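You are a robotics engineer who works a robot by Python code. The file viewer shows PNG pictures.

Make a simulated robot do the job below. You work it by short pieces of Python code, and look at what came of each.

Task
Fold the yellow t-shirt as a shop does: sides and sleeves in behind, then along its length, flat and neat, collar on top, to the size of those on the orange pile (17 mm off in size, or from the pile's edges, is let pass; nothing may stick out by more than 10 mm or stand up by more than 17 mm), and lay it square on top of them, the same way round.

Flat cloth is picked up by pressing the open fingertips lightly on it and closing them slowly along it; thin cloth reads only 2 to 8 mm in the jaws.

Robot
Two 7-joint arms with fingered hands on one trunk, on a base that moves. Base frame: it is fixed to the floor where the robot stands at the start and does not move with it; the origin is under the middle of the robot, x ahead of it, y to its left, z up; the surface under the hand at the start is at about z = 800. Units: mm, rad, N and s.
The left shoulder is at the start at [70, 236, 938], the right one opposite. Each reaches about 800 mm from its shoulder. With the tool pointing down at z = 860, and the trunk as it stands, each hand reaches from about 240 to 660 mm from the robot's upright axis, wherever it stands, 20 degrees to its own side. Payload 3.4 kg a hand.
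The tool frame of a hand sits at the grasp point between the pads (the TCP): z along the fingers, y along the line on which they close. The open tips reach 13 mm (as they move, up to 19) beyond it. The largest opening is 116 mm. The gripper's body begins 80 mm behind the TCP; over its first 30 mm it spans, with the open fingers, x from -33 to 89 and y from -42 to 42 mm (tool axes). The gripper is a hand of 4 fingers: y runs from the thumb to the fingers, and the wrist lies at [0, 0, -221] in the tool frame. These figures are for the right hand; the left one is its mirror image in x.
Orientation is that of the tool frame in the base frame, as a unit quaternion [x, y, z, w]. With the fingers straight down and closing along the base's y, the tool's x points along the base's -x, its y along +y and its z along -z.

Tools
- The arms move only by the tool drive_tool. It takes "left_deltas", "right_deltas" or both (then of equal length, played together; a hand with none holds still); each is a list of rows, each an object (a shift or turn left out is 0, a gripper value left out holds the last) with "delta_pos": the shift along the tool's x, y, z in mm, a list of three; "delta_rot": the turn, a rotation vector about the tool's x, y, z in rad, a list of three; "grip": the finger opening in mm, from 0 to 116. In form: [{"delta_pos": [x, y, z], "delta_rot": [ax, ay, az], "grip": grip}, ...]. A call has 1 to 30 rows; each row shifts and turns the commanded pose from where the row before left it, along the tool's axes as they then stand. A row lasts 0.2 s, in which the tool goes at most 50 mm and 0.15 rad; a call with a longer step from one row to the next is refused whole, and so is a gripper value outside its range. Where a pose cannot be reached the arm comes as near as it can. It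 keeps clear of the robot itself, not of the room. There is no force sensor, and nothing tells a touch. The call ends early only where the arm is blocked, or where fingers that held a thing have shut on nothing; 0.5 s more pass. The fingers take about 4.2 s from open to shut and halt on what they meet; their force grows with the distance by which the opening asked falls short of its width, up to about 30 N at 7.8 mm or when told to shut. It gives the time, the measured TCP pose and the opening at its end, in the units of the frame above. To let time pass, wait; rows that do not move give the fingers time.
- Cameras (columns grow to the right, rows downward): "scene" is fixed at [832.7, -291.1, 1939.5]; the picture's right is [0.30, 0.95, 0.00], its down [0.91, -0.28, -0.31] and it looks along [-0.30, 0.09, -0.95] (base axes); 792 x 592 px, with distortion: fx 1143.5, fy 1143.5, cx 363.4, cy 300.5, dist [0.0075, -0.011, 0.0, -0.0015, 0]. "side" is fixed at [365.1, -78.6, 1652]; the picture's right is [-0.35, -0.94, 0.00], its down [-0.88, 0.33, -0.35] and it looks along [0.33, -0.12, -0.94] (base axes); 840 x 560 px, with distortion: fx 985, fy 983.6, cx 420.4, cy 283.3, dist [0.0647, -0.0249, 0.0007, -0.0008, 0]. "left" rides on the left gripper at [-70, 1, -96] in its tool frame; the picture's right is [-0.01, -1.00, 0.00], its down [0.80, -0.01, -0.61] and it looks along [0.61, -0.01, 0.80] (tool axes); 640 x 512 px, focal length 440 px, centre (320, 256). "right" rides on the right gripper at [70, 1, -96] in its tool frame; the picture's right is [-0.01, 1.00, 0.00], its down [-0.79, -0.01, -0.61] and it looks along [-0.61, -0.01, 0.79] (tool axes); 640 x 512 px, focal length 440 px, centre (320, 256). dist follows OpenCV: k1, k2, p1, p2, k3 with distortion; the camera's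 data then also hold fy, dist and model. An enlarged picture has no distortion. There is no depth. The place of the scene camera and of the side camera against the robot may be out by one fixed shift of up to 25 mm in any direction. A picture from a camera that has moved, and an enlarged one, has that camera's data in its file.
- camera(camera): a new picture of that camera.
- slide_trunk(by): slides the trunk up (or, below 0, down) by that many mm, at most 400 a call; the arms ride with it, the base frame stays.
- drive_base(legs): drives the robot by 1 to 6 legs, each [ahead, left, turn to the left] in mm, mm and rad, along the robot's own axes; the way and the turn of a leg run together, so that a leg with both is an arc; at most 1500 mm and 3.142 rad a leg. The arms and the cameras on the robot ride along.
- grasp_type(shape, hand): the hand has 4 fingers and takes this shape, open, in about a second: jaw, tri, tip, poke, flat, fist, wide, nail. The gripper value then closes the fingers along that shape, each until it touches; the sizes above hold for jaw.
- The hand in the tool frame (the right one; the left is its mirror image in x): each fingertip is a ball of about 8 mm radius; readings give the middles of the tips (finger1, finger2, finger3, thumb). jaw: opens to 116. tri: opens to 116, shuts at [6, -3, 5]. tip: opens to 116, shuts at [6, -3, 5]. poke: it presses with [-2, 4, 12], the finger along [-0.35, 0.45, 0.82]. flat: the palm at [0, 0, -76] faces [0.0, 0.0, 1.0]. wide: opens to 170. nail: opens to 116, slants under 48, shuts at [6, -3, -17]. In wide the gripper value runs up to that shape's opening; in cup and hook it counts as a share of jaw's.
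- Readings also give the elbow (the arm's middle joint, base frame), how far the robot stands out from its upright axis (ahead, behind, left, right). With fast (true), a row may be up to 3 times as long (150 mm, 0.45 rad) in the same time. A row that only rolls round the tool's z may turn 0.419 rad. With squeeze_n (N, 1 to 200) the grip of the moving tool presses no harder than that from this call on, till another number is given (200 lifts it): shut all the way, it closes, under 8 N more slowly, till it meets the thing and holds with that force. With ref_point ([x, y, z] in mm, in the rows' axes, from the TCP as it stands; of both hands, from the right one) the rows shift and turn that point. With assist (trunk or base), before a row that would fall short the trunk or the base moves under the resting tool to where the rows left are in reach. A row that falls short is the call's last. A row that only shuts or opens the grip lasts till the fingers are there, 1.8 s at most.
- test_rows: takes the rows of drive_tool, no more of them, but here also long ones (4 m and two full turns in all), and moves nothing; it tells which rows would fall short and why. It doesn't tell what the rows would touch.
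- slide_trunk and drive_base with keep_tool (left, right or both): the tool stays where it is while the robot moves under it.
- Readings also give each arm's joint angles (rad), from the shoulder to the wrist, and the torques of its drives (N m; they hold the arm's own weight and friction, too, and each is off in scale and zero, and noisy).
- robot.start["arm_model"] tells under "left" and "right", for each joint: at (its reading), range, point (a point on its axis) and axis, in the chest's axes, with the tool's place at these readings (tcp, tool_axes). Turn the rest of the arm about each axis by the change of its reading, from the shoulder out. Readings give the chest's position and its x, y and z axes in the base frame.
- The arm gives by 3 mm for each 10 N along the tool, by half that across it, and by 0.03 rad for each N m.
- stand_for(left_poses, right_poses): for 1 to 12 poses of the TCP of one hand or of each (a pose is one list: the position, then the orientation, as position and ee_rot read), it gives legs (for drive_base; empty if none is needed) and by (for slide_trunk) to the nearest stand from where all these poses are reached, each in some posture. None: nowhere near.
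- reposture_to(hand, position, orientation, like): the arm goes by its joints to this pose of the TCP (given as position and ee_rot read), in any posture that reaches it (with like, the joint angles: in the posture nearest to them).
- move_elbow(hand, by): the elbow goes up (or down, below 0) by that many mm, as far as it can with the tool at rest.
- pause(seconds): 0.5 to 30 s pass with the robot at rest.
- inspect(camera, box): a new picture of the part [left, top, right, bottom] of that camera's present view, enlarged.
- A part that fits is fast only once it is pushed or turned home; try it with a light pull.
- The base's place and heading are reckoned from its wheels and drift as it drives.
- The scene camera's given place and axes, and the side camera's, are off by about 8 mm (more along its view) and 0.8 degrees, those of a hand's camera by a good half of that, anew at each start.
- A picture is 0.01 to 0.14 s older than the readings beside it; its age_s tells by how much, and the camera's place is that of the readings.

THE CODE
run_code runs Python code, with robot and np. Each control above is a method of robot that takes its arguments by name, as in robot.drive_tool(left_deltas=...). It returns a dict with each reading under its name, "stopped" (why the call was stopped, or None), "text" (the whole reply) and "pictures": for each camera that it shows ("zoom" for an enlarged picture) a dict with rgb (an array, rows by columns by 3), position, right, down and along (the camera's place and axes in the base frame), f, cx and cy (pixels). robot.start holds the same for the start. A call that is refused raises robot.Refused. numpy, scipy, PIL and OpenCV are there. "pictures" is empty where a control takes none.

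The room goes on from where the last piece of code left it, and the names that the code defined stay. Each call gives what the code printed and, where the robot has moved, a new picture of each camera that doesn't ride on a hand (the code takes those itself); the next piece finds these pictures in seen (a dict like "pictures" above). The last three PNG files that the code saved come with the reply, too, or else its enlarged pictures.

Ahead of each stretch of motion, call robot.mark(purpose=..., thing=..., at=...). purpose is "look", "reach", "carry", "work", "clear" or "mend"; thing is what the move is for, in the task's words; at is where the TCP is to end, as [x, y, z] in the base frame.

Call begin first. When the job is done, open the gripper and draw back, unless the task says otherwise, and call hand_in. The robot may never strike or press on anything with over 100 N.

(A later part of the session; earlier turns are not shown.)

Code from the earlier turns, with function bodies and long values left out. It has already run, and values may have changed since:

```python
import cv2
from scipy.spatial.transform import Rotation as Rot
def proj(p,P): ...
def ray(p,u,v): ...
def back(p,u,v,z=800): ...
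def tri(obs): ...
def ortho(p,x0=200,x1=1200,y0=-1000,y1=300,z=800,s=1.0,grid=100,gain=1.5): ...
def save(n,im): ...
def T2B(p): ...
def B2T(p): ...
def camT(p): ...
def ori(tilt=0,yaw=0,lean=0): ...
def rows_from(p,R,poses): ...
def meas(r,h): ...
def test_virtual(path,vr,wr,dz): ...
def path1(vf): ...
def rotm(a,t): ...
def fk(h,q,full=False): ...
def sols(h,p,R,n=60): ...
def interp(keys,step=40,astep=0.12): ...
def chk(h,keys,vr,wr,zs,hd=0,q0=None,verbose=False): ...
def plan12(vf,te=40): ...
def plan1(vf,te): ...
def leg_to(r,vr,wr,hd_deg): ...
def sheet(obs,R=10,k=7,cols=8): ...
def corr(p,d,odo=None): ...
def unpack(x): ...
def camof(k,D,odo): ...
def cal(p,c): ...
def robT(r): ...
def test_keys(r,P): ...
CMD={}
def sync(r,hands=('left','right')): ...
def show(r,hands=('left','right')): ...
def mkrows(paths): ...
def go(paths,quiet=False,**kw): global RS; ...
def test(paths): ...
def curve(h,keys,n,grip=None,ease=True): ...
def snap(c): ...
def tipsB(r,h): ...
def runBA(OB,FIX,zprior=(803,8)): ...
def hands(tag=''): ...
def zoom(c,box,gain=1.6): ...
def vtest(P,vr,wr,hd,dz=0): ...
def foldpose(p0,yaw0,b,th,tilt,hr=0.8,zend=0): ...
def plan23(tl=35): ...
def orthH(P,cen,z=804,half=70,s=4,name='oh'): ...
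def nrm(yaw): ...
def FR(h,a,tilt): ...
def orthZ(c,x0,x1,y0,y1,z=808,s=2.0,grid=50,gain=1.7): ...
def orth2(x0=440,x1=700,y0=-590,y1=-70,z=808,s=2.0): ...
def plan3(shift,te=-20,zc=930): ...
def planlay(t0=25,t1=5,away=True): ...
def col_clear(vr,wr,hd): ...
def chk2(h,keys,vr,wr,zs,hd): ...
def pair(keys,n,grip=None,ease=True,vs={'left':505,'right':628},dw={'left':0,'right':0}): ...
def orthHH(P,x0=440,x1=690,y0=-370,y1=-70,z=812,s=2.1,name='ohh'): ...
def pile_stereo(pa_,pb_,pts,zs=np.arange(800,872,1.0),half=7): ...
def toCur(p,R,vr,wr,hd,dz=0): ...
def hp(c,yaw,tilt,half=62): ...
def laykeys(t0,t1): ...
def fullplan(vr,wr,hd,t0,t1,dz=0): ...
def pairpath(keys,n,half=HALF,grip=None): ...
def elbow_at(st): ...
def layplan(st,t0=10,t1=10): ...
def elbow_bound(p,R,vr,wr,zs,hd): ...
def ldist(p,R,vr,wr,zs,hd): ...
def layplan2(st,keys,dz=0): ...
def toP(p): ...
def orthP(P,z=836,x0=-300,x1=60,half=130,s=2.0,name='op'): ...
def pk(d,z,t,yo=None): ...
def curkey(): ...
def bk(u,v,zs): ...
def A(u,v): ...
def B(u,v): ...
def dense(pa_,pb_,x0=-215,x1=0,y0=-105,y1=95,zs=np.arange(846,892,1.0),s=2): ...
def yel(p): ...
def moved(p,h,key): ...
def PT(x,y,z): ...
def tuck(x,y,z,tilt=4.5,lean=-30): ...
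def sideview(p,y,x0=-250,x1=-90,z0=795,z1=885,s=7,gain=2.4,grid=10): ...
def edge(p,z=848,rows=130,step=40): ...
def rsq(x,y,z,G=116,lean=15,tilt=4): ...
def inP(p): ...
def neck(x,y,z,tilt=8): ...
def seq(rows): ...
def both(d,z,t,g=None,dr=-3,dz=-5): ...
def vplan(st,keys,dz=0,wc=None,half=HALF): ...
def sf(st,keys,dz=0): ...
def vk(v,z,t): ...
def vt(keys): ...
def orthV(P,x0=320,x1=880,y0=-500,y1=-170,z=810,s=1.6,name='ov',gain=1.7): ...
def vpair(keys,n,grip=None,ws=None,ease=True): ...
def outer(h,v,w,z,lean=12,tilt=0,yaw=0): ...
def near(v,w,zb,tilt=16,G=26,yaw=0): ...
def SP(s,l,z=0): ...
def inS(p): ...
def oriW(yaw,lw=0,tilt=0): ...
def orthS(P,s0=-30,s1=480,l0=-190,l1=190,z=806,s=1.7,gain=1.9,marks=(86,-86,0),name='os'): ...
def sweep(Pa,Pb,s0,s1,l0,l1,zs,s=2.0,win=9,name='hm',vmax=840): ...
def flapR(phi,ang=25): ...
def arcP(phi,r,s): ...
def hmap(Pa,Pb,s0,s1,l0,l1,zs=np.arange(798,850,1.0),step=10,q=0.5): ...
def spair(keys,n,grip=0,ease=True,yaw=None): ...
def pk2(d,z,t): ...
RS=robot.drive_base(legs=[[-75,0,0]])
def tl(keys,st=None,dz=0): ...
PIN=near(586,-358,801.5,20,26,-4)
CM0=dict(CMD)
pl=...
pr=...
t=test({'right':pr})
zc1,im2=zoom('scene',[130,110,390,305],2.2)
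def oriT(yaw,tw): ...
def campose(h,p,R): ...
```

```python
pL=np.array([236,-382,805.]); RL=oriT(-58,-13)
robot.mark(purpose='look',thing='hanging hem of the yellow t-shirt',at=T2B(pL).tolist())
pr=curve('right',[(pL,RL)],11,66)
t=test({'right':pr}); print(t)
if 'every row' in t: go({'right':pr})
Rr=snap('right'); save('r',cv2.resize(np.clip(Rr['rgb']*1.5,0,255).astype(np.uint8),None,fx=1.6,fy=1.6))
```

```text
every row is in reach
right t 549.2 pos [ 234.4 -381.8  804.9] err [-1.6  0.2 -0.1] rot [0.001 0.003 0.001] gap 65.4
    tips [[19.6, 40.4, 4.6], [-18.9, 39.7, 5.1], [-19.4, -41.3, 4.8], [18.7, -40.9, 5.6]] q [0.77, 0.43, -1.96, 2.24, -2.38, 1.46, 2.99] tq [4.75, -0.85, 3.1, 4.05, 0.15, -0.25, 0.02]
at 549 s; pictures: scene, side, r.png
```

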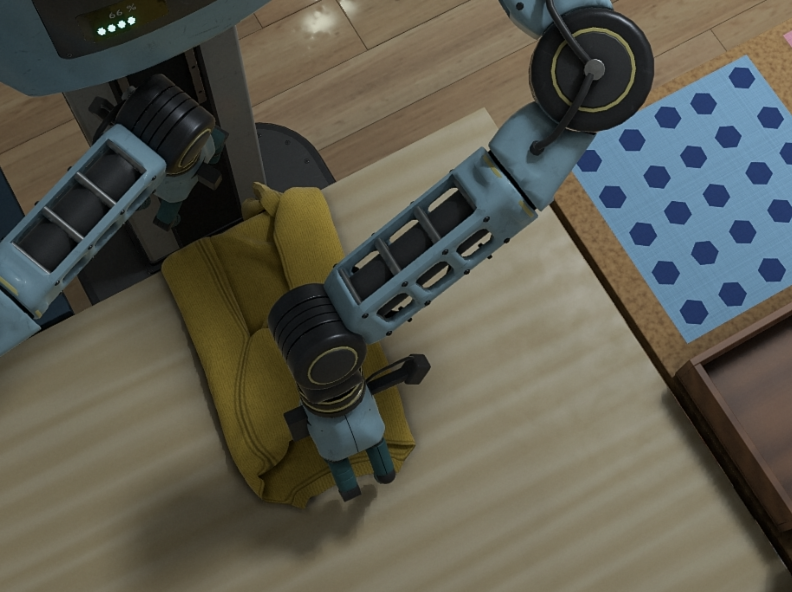

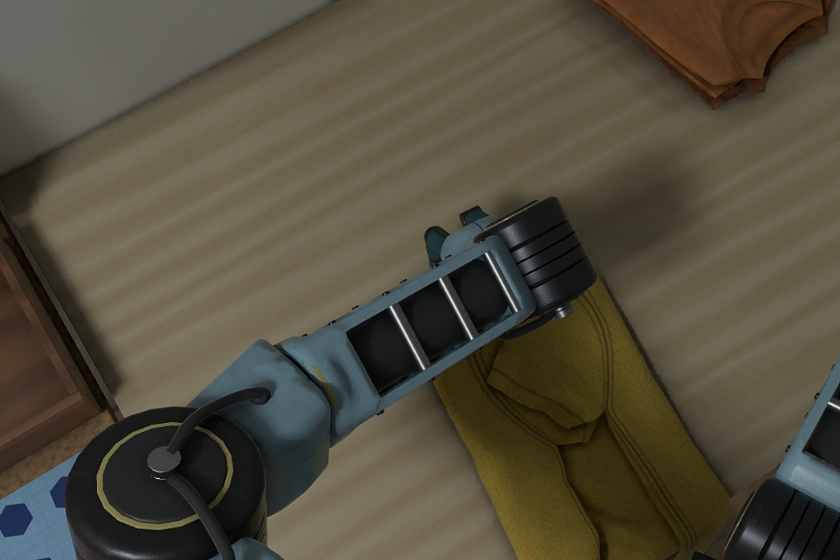

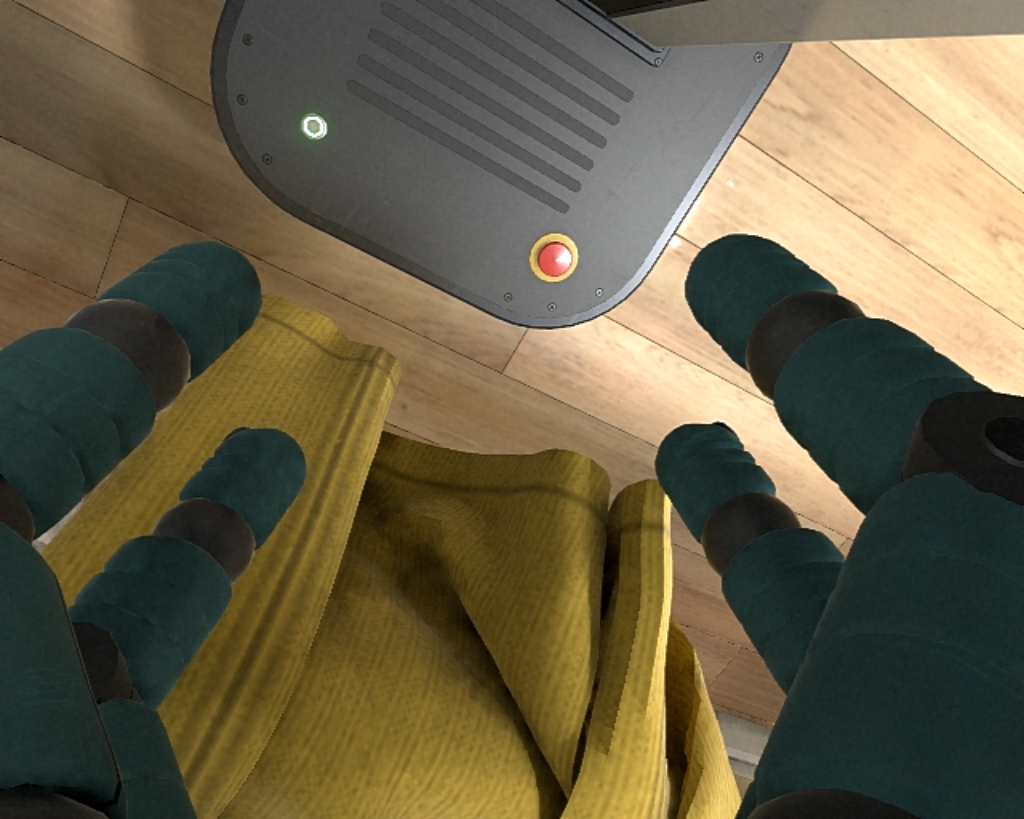

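```python
zr,ir=zoom('right',[300,250,520,512],2.0); save('z1',ir)
zc1,im2=zoom('scene',[215,160,345,300],2.0); save('zc',im2)
zs1,im=zoom('side',[500,410,740,560],2.6); save('zb',im)
```

```text
at 549 s; pictures: z1.png, zc.png, zb.png
```

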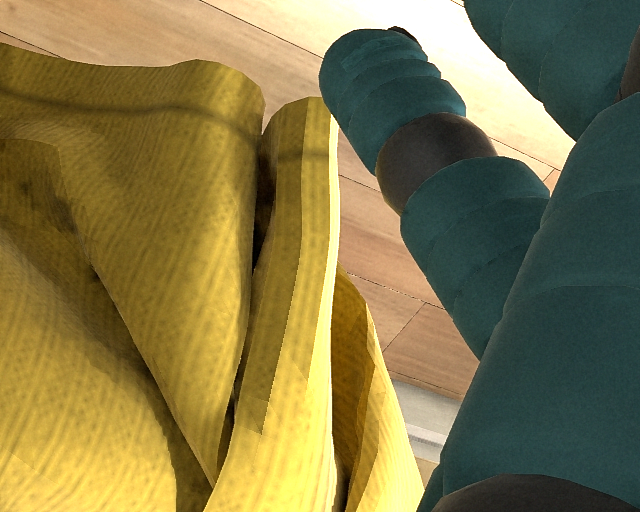

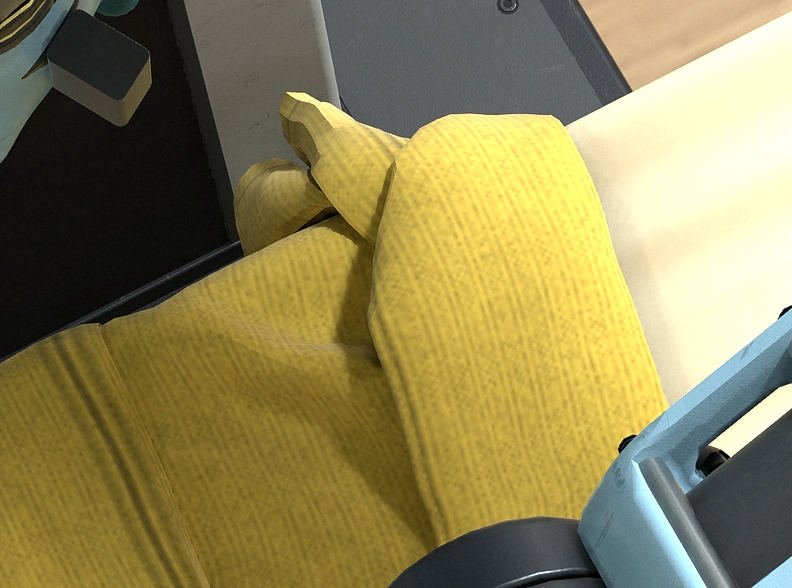

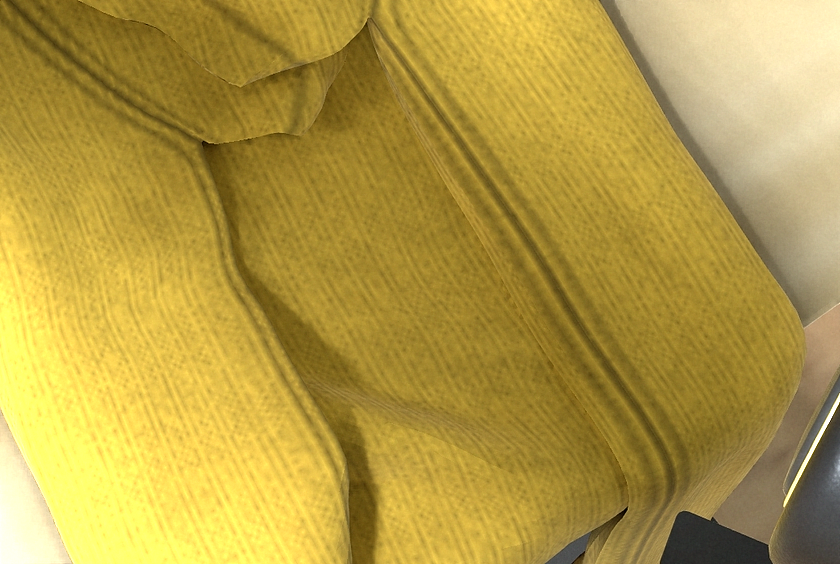

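```python
END=near(758,-342,801.0,20,26,1)
robot.mark(purpose='mend',thing='yellow t-shirt, slide it back onto the table',at=T2B(END[0]).tolist())
CM0=dict(CMD)
pr=curve('right',[([240,-405,850],oriT(-40,-16)),([290,-440,895],oriT(-18,-10)),([350,-450,900],ori(-3,0))],16,26)
pl=[near(586,-358,800.8,20,26,-4)+(26,)]*3
CMD['left']=pl[-1][:2]
pl+=curve('left',[near(630,-356,800.8,20,26,-3),near(680,-350,800.8,20,26,-1)],13,26)
CMD.update(CM0)
t=test({'left':pl+[END+(26,)],'right':pr+pr[-1:]}); print(t)
if 'every row' in t: go({'left':pl,'right':pr})
P3=hands(); orthV([snap('side'),snap('scene')],x0=260,x1=780,s=1.6)
```

```text
left hand would fall short: row 17 (row 17: the arm is stretched; short by 5.0 mm and 0.0 rad; the last pose is in reach with the trunk moved by -50.0 mm; with assist the robot looks for a place from which the rows are in reach)
right hand would fall short: row 6, 7, 8, 9, 10, 11, 12, 13, 14, 15, 16, 17 (row 6: the arm would meet the robot's body; short by 8.0 mm and 0.052 rad; the last pose is in reach with the trunk moved by 50.0 mm; with assist the robot looks for a place from which the rows are in reach)
at 549 s; pictures: scene, side, hands.png, ov.png
```

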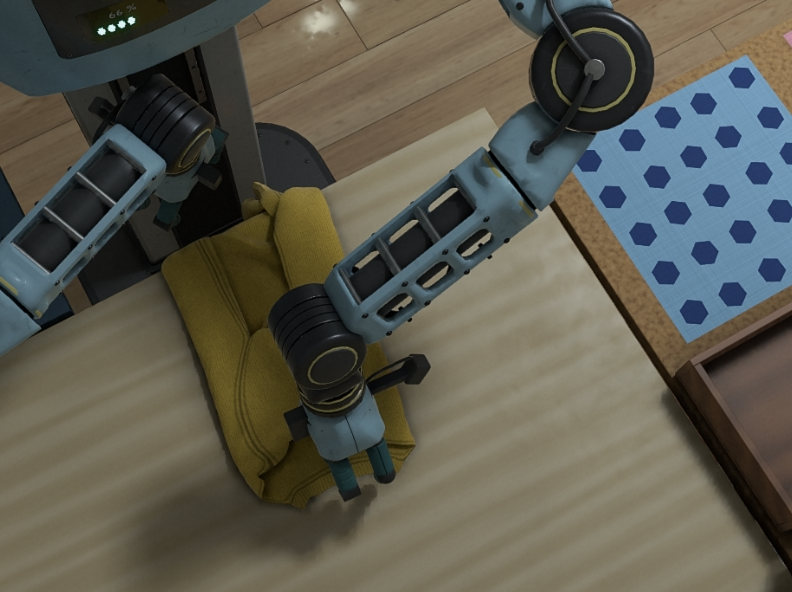

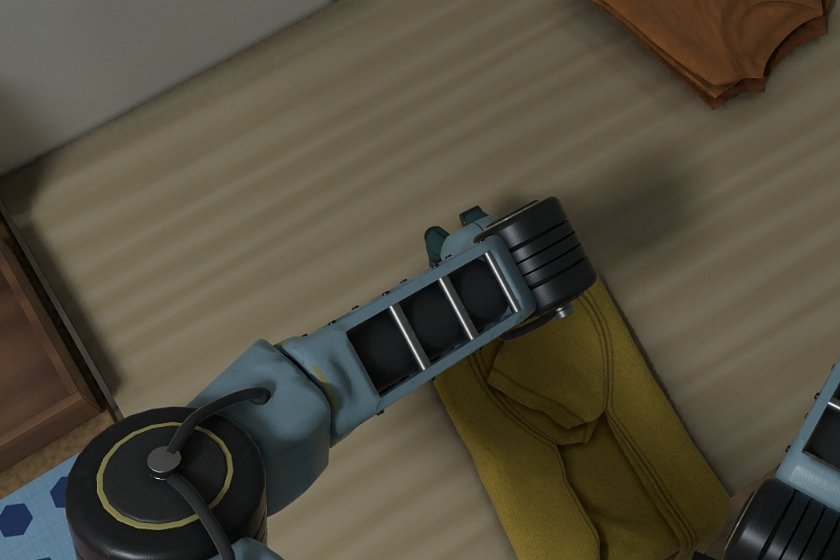

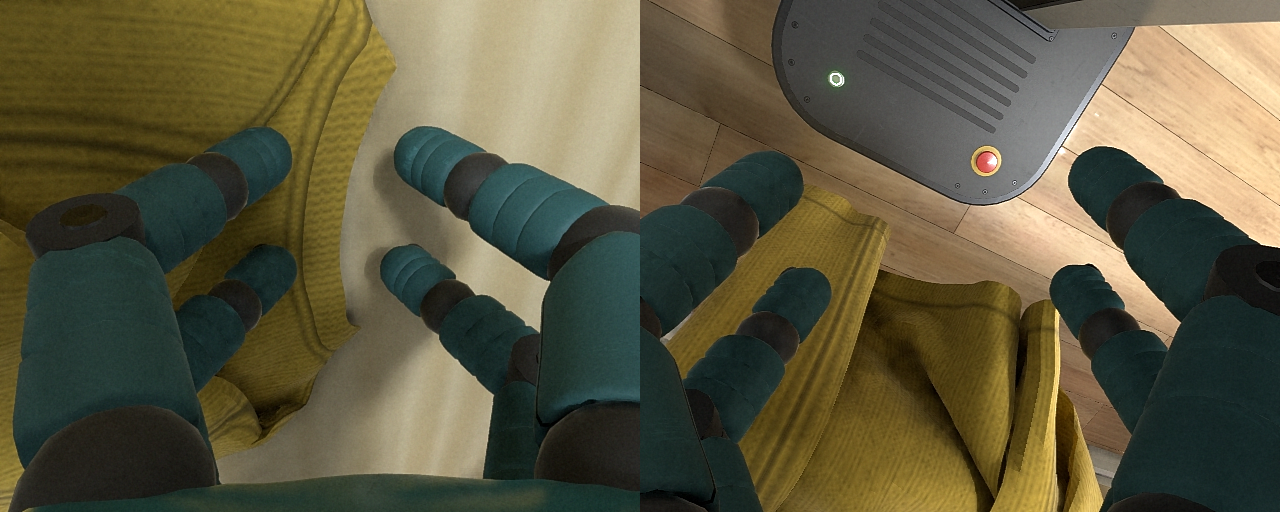

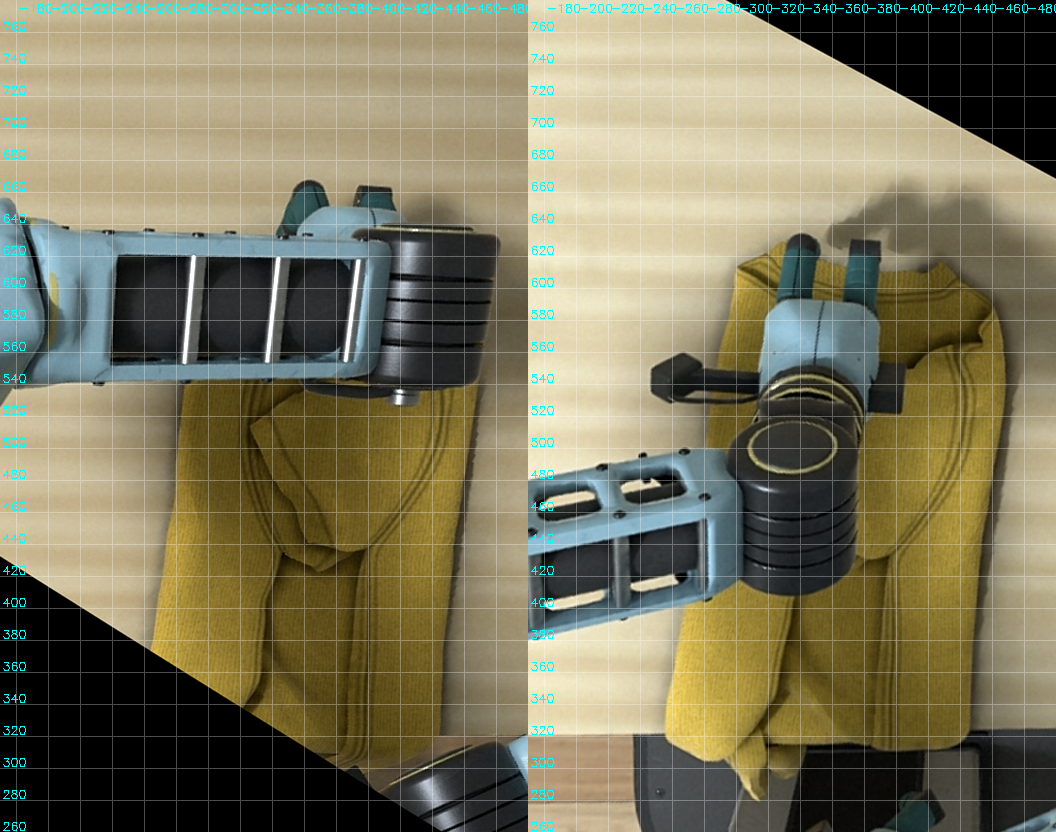

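```python
END=near(758,-342,801.0,28,26,1)
robot.mark(purpose='mend',thing='yellow t-shirt, slide it back onto the table',at=T2B(END[0]).tolist())
CM0=dict(CMD)
pr=curve('right',[([236,-402,832],oriT(-38,-21)),([275,-445,862],oriT(-15,-20)),([365,-470,880],ori(-5,0))],16,26)
pl=[near(586,-358,800.8,20,26,-4)+(26,)]*3
CMD['left']=pl[-1][:2]
pl+=curve('left',[near(630,-356,800.8,22,26,-3),near(680,-350,800.8,24,26,-1)],13,26)
CMD.update(CM0)
t=test({'left':pl+[END+(26,)],'right':pr+pr[-1:]}); print(t)
if 'every row' in t:
    go({'left':pl,'right':pr})
    P3=hands(); orthV([snap('side'),snap('scene')],x0=260,x1=780,s=1.6)
```

```text
every row is in reach
left t 553.8 pos [ 695.1 -351.8  823.9] err [-2.  -1.5  2. ] rot [ 0.001  0.002 -0.004] gap 25.0
    tips [[-18.3, 20.7, 4.7], [19.7, 21.0, 5.0], [19.5, -21.1, 4.0], [-18.9, -20.5, 5.5]] q [1.25, 0.08, -1.86, 1.18, -2.21, 1.04, 1.35] tq [12.46, -0.57, 4.03, -0.37, -0.51, 0.09, -0.02]
right t 553.8 pos [ 363.3 -469.7  880.1] err [-1.7  0.3  0.1] rot [ 0.001 -0.002 -0.001] gap 26.1
    tips [[18.9, 20.8, 5.5], [-19.1, 21.7, 4.8], [-18.7, -21.4, 5.7], [19.5, -21.0, 4.1]] q [1.19, 0.87, -1.88, 2.49, -2.12, 1.41, 1.71] tq [6.56, 1.18, 4.1, 2.23, 0.07, -0.15, 0.05]
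at 554 s; pictures: scene, side, hands.png, ov.png
```

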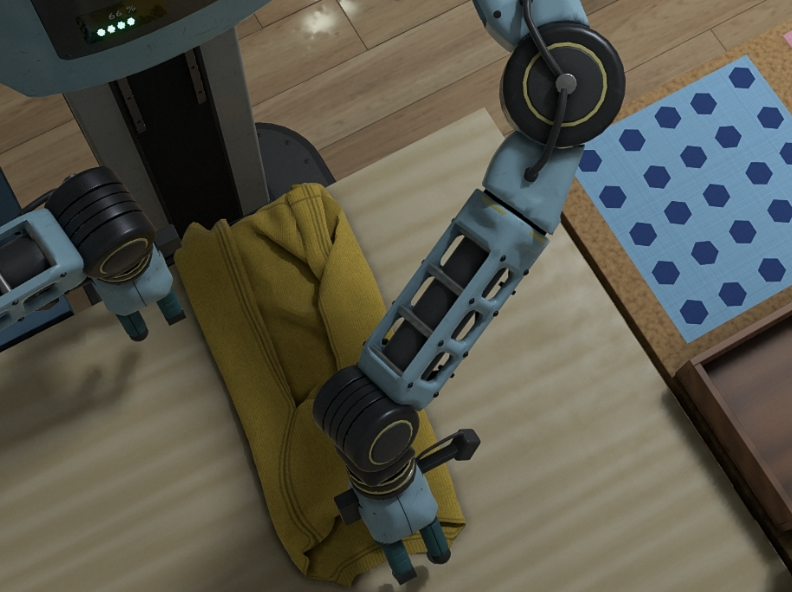

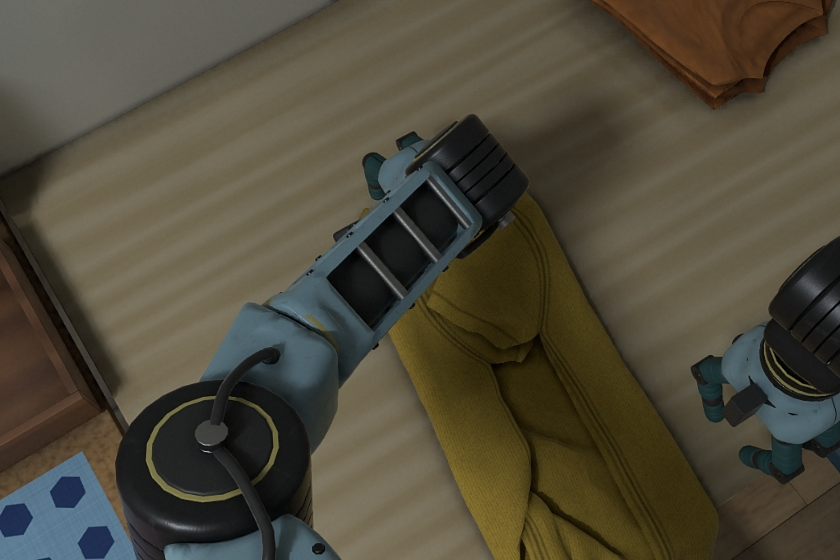

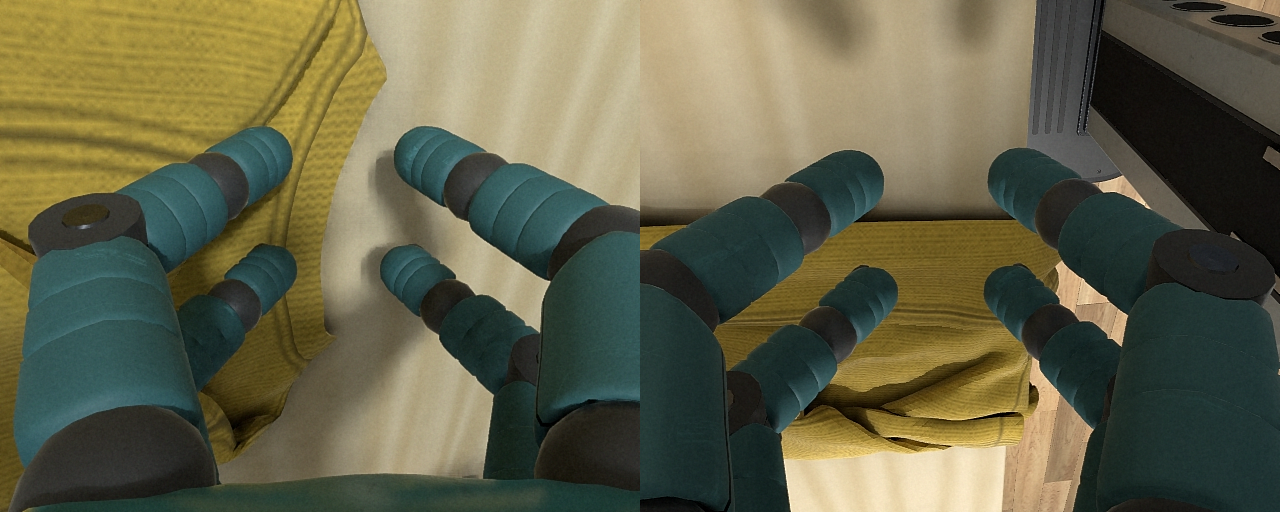

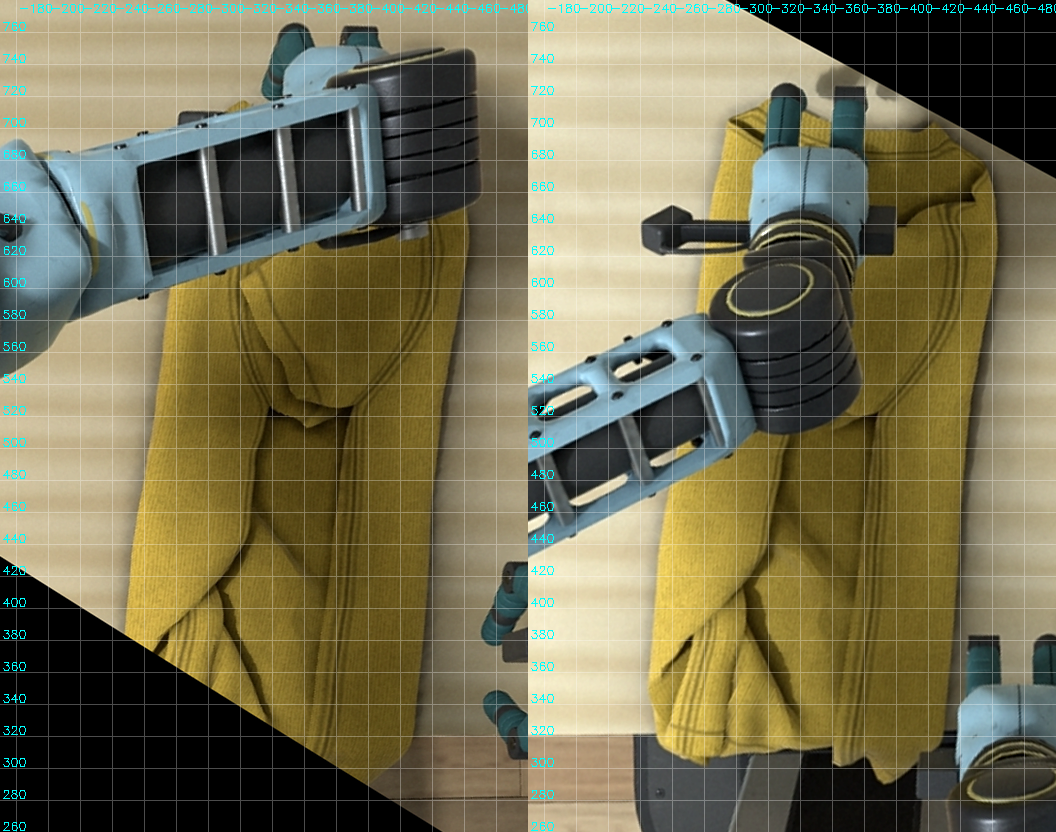

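```python
END=near(760,-336,800.8,29,26,0)
pl=curve('left',[near(720,-343,800.7,26.5,26,0),END],10,26)
t=test({'left':pl}); print(t)
if 'every row' in t:
    go({'left':pl})
    P3=hands(); orthV([snap('side'),snap('scene')],x0=300,x1=820,s=1.6)
    zc1,im2=zoom('scene',[190,215,400,372],2.0); save('zc',im2)
```

```text
every row is in reach
left t 556.7 pos [ 774.3 -337.   825. ] err [-1.7 -1.   1.6] rot [0.004 0.001 0.002] gap 25.8
    tips [[-18.7, 21.9, 4.2], [19.7, 21.0, 5.0], [19.5, -21.1, 4.0], [-18.9, -20.5, 5.5]] q [1.21, -0.06, -1.82, 0.75, -2.16, 0.88, 1.12] tq [13.95, -1.0, 3.17, -0.09, -0.43, -0.05, -0.03]
at 557 s; pictures: scene, side, hands.png, ov.png, zc.png
```

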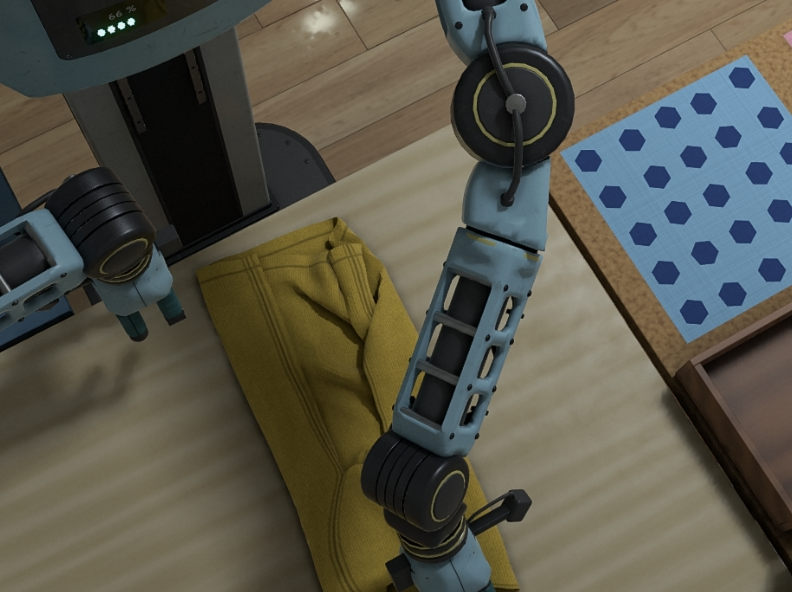

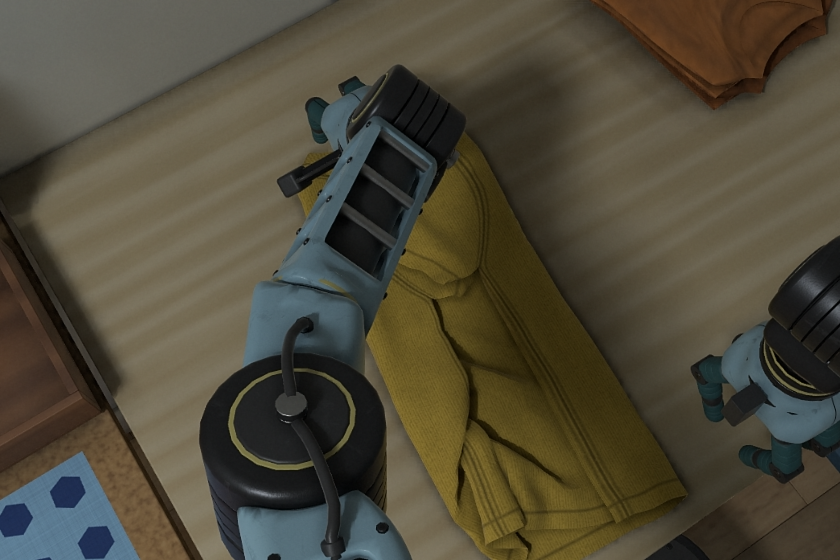

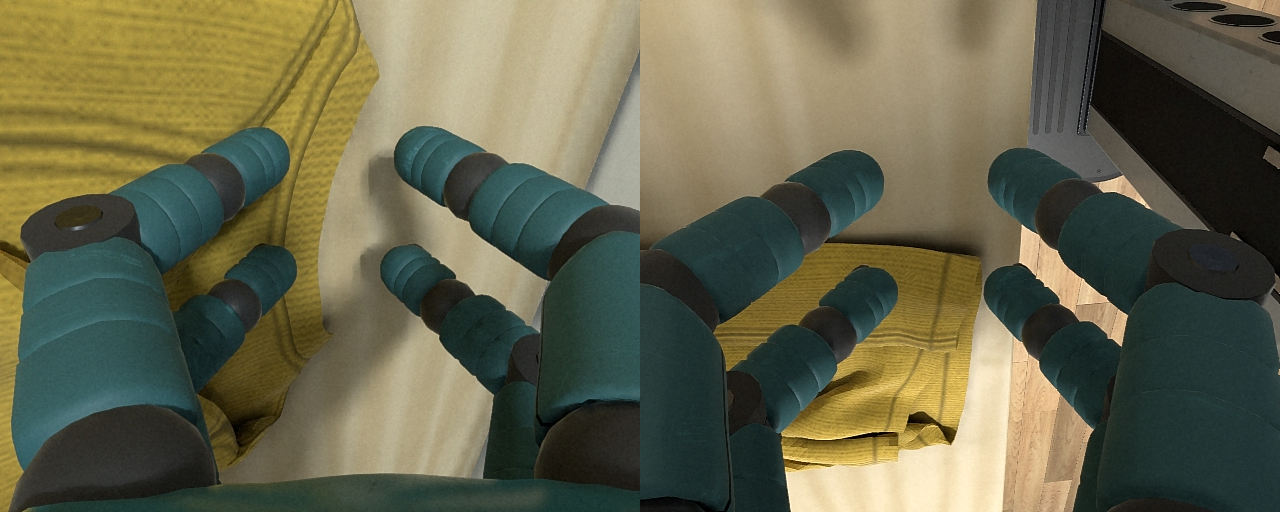

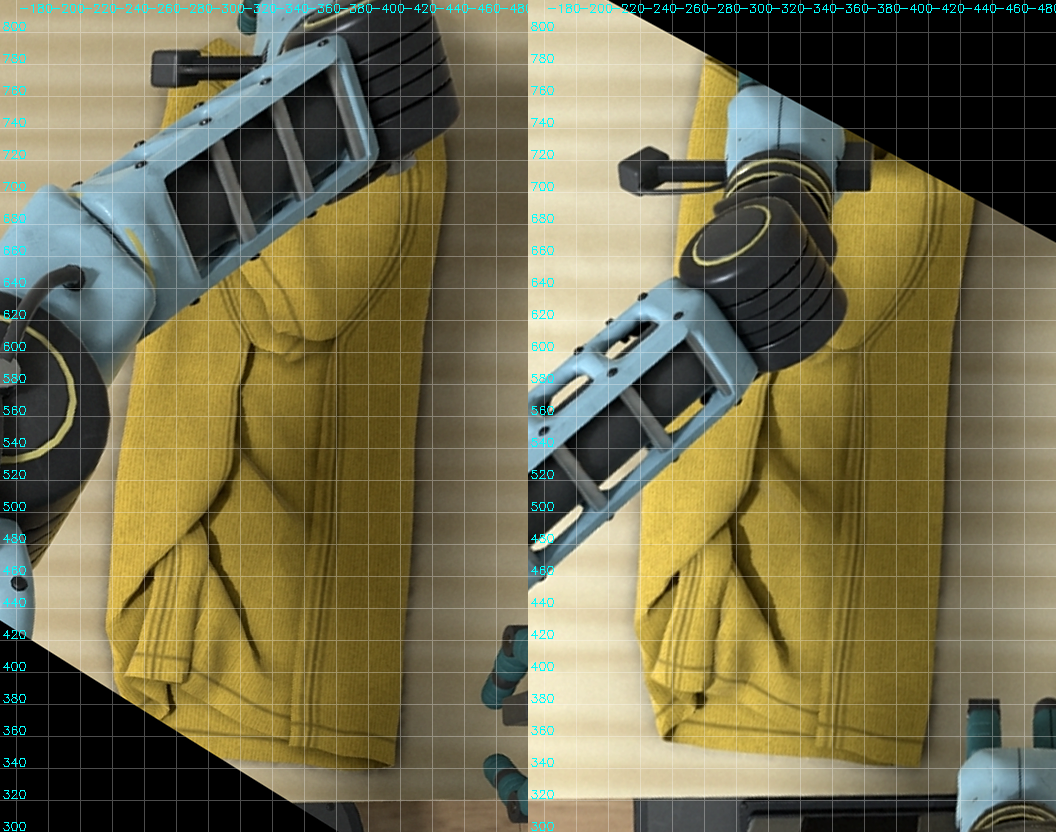

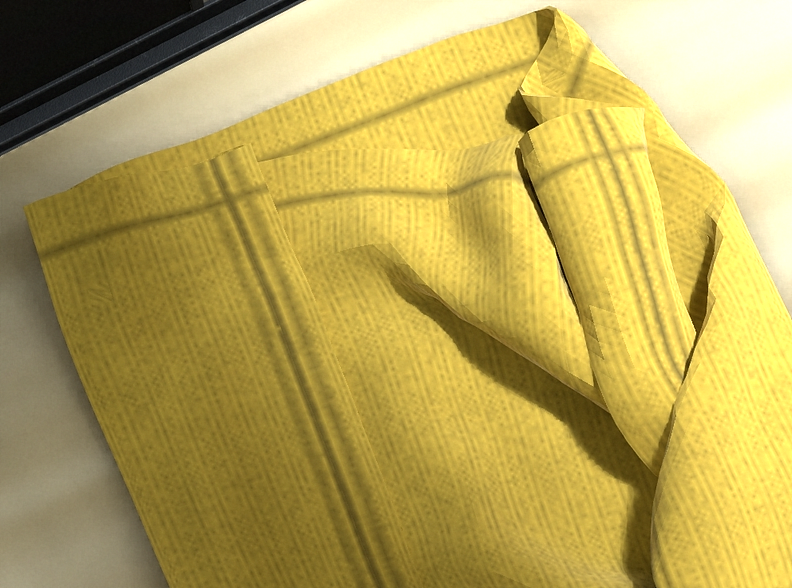

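```python
C0=np.array([790,-338,0.]); AX=-4.7; ea=nrm(AX); el=nrm(AX+90)
ZS,is_=zoom('side',[420,370,690,560],2.2); ZC=zc1
orthS([ZS,ZC],s0=270,s1=470,l0=-115,l1=110,z=812,s=2.8,gain=1.9,marks=(72,-72,0))
hmap(ZS,ZC,320,445,-100,91,zs=np.arange(799,850,1.0),step=10)
```

```text
91   81   71   61   51   41   31   21   11    1   -9  -19  -29  -39  -49  -59  -69  -79  -89  -99
 320    .    .    .    .   11   10   10   24   15    5    6    .   11    9    9   10   10   10   11   13
 330    .    .    .    .   19   19   26   26    .    6    6    6   10   10    9   10   10    9   11   12
 340    .    .    .    6   16   25   29   26   23   15    5    5    .   10   10   10   10   10    .   12
 350    .    .    .   -1   -1   28   30   23   23   14    5    6    9    9   10   11   11   10   11   12
 360    .    .   11   16   27   30   31   24   24    .   11    7    7    9   11   11   11   10   11    .
 370    .    .    .    .   28   30    .   23   23   20   11    7    6    .   11   11   11    .    .   11
 380    .    .   10    .   28   29   25   23   23   18   13   13    7    7   11   11   11    .    .    .
 390    .    .    .    9   26   27   24   22   22    9    7   13   10    8   11   12   11    .    .    .
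 400    .    .    .    .    .    .    .    .    .    7    6    7    .    .   11   12   12    .    .    8
 410    .    .    .    .    .    .   10    .    .    6    6    6    4    3    .   14   13    .    .   17
 420    .    .    .    .    .   49   49   48    .    .    .    .    3    3    .   16   11   11   14   15
 430    .   49    .    .   49   49   49   47   46   45    0    0    0    1    .   17    .   11   15   15
 440    .    .    .   49   49   49   48   47   45   45   44   35   34   33    .    .    .    .    .    .
at 557 s; pictures: os.png
```

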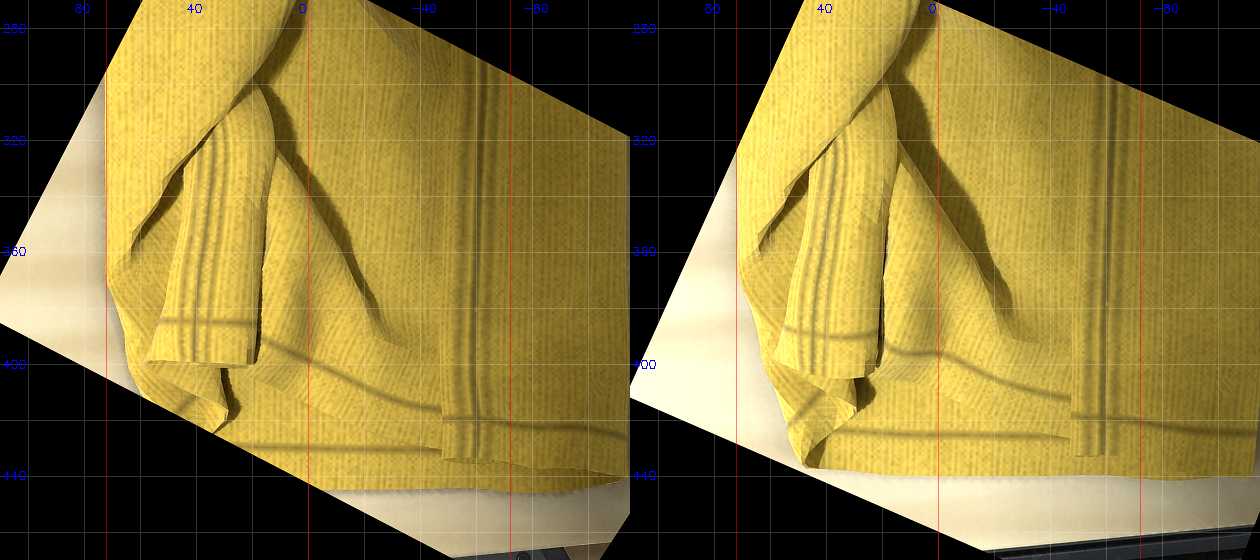

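```python
C0=np.array([790,-355,0.])
orthS([ZS,ZC],s0=290,s1=460,l0=-110,l1=110,z=828,s=2.8,gain=1.9,marks=(72,-72,0))
yL=AX-90; yR=AX+90
CM0=dict(CMD)
p0,R0=CMD['left']
pl=curve('left',[(p0+[-4,0,25],R0),([640,-320,900],ori(10,-30)),([500,-290,895],ori(0,-70)),(SP(372,55,868),ori(0,yL))],20,28)
pr=curve('right',[([385,-450,885],ori(0,40)),(SP(395,-85,872),oriW(yR,0))],20,26)
print(test({'left':pl,'right':pr}))
print(SP(372,55),SP(395,-85))
```

```text
every row is in reach
[ 423.758 -269.704    0.   ] [ 389.363 -407.348    0.   ]
at 557 s; pictures: scene, side, os.png
```

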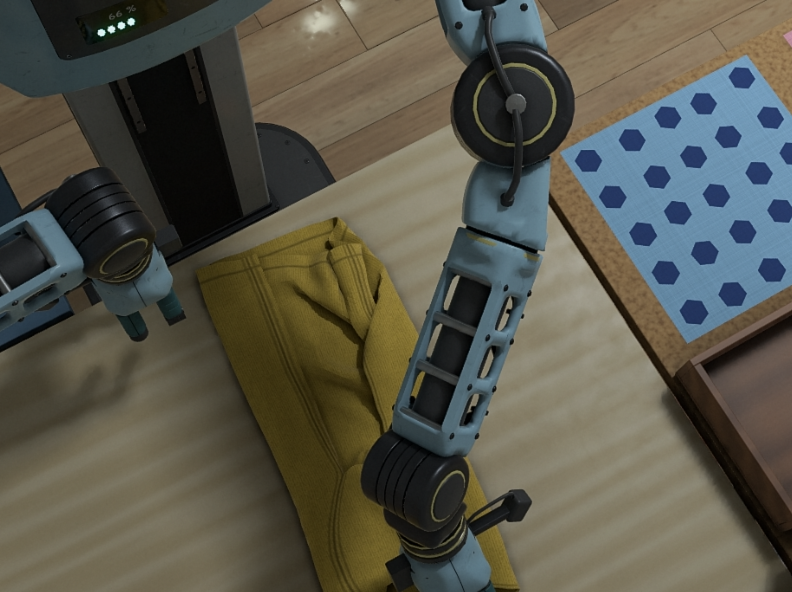

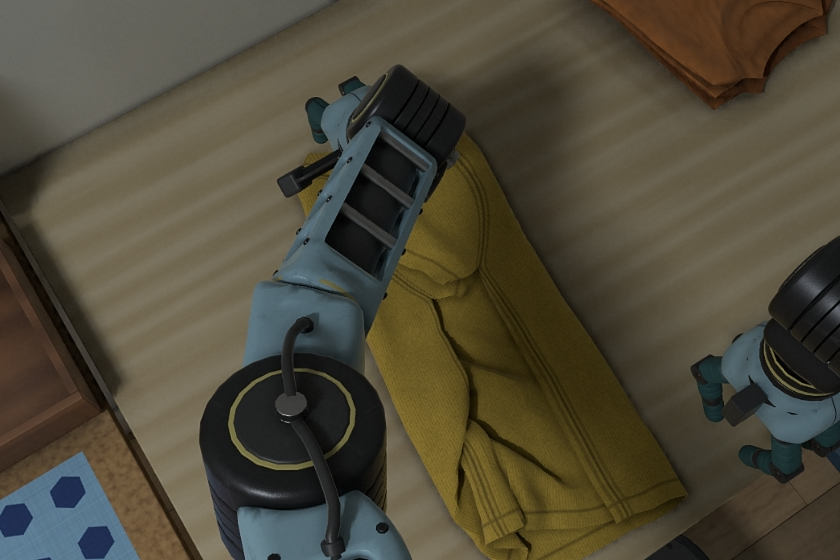

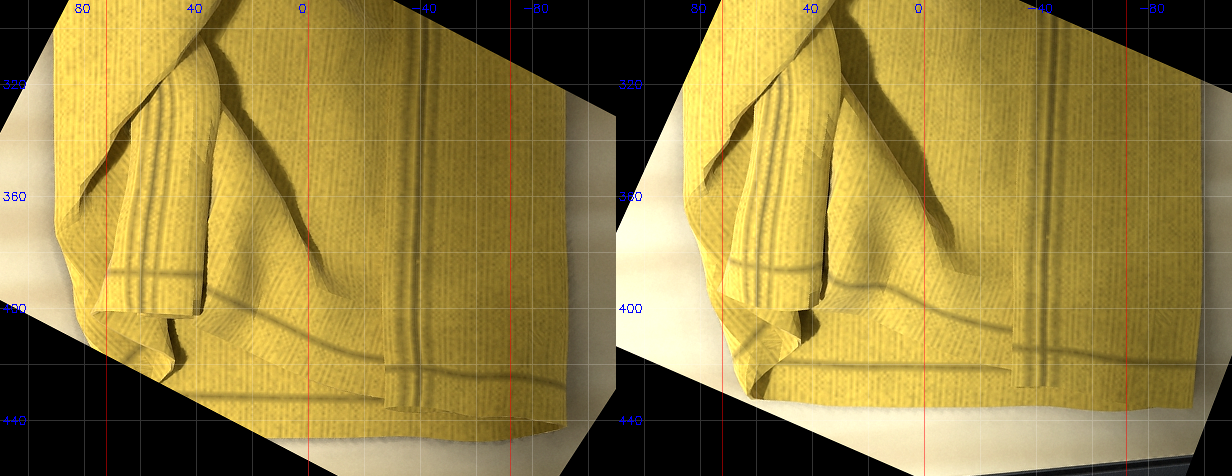

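```python
robot.mark(purpose='mend',thing='yellow t-shirt, take the hem ends of both side seams',at=T2B(SP(372,56,832)).tolist())
p0,R0=CMD['left']
pl=curve('left',[(p0+[-4,0,25],R0),([640,-320,900],ori(10,-30)),([500,-285,895],ori(0,-70)),(SP(372,57,864),ori(0,yL-3))],22,24)
pr=curve('right',[([380,-450,882],ori(0,40)),(SP(402,-62,856),ori(0,yR))],22,24)
t=test({'left':pl,'right':pr}); print(t)
if 'every row' in t:
    go({'left':pl,'right':pr})
    P3=hands(); Ps=[snap('side'),snap('scene')]; orthS(Ps,l0=-130,l1=130,s=1.7,z=810)
```

```text
every row is in reach
left t 561.5 pos [ 422.  -268.   863.7] err [-1.9 -0.2 -0.3] rot [-0.005 -0.003  0.002] gap 23.5
    tips [[-19.1, 21.3, 5.5], [18.8, 20.4, 4.9], [19.2, -19.7, 4.8], [-18.6, -19.8, 5.2]] q [1.46, 0.52, -2.06, 2.22, -2.0, 1.21, 0.09] tq [9.53, -0.7, 4.53, 1.65, -0.13, 0.02, 0.0]
right t 561.5 pos [ 382.7 -383.5  855.9] err [-1.6  0.3 -0.1] rot [ 0.     0.    -0.001] gap 22.6
    tips [[19.0, 19.7, 4.6], [-18.8, 20.5, 4.7], [-19.3, -18.6, 5.0], [18.3, -20.0, 5.0]] q [1.34, 0.41, -2.02, 2.25, -2.1, 1.3, 0.49] tq [7.52, -0.96, 4.91, 1.59, -0.16, -0.14, 0.1]
at 562 s; pictures: scene, side, hands.png, os.png
```

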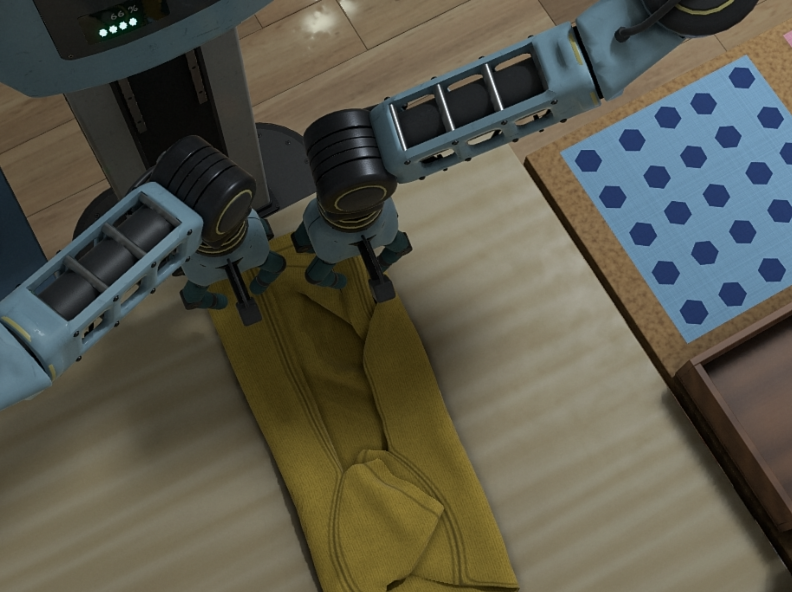

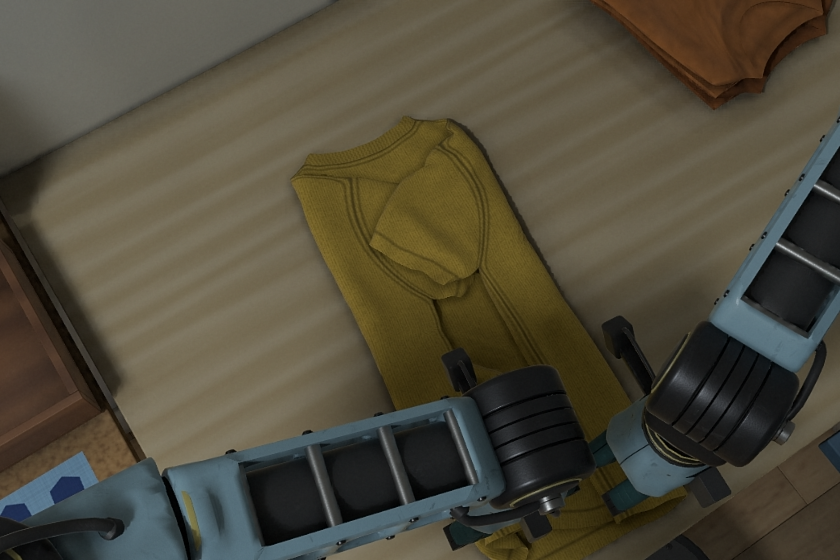

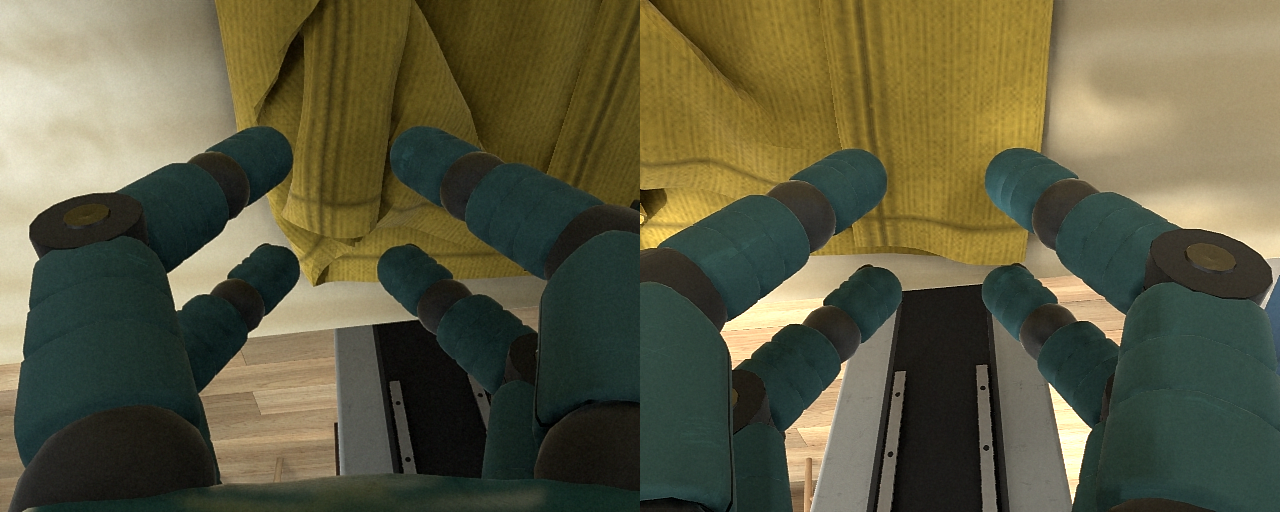

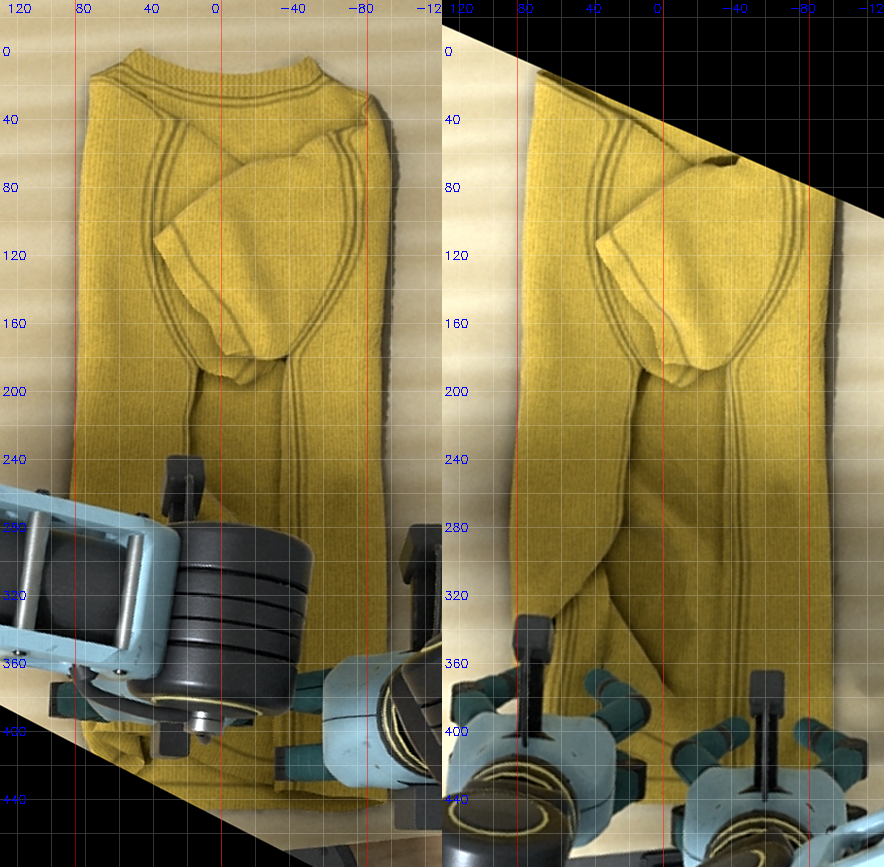

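```python
L_,R_=P3['left'],P3['right']
for u,v in ((319,205),(326,150),(335,85),(283,215),(380,205),(300,100),(398,100)):
    print('L',(u,v),inS(back(L_,u,v,828)))
for u,v in ((240,245),(232,100),(215,250),(195,100),(385,262),(405,100)):
    print('R',(u,v),inS(back(R_,u,v,810)))
for h in ('left','right'): print(h,inS(B2T(RS[h+'_position'])))
```

```text
L (319, 205) [385.5  63.5]
L (326, 150) [364.8  60.2]
L (335, 85) [344.2  56.8]
L (283, 215) [389.1  76.7]
L (380, 205) [386.6  41.7]
L (300, 100) [348.2  67.6]
L (398, 100) [349.6  37.6]
R (240, 245) [435.9 -35.8]
R (232, 100) [379.4 -40.1]
R (215, 250) [438.3 -25.6]
R (195, 100) [379.3 -28.6]
R (385, 262) [445.3 -93.3]
R (405, 100) [380.  -94.2]
left [373.9  56.6]
right [403.6 -61.8]
at 562 s; pictures: none, as the robot has not moved
```

```python
RLs=oriW(yL-8,0); 
pl=curve('left',[(SP(370,60,845),RLs),(SP(370,60,831),RLs)],7,24)
pr=curve('right',[(SP(401,-57,835),ori(0,yR)),(SP(401,-57,816.8),ori(0,yR))],7,24)
t=test({'left':pl,'right':pr}); print(t)
if 'every row' in t:
    go({'left':pl,'right':pr},quiet=True); Pa=hands('a')
    p,R=CMD['left']
    go({'left':[(p,R,g) for g in (20,16,12,6,0,0)]})
    P3=hands()
```

```text
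every row is in reach
left t 565.5 pos [ 424.9 -265.2  830.9] err [-1.3 -0.3 -0.1] rot [ 0.003 -0.003  0.005] gap 10.6
    tips [[-18.9, 4.0, 0.4], [18.7, 7.6, 1.5], [18.6, -7.4, 2.3], [-19.4, -6.7, 0.8]] q [1.41, 0.49, -2.11, 2.14, -2.07, 1.16, -0.0] tq [10.12, -0.5, 4.95, 2.32, -0.11, 0.09, -0.03]
at 566 s; pictures: scene, side, handsa.png, hands.png
```

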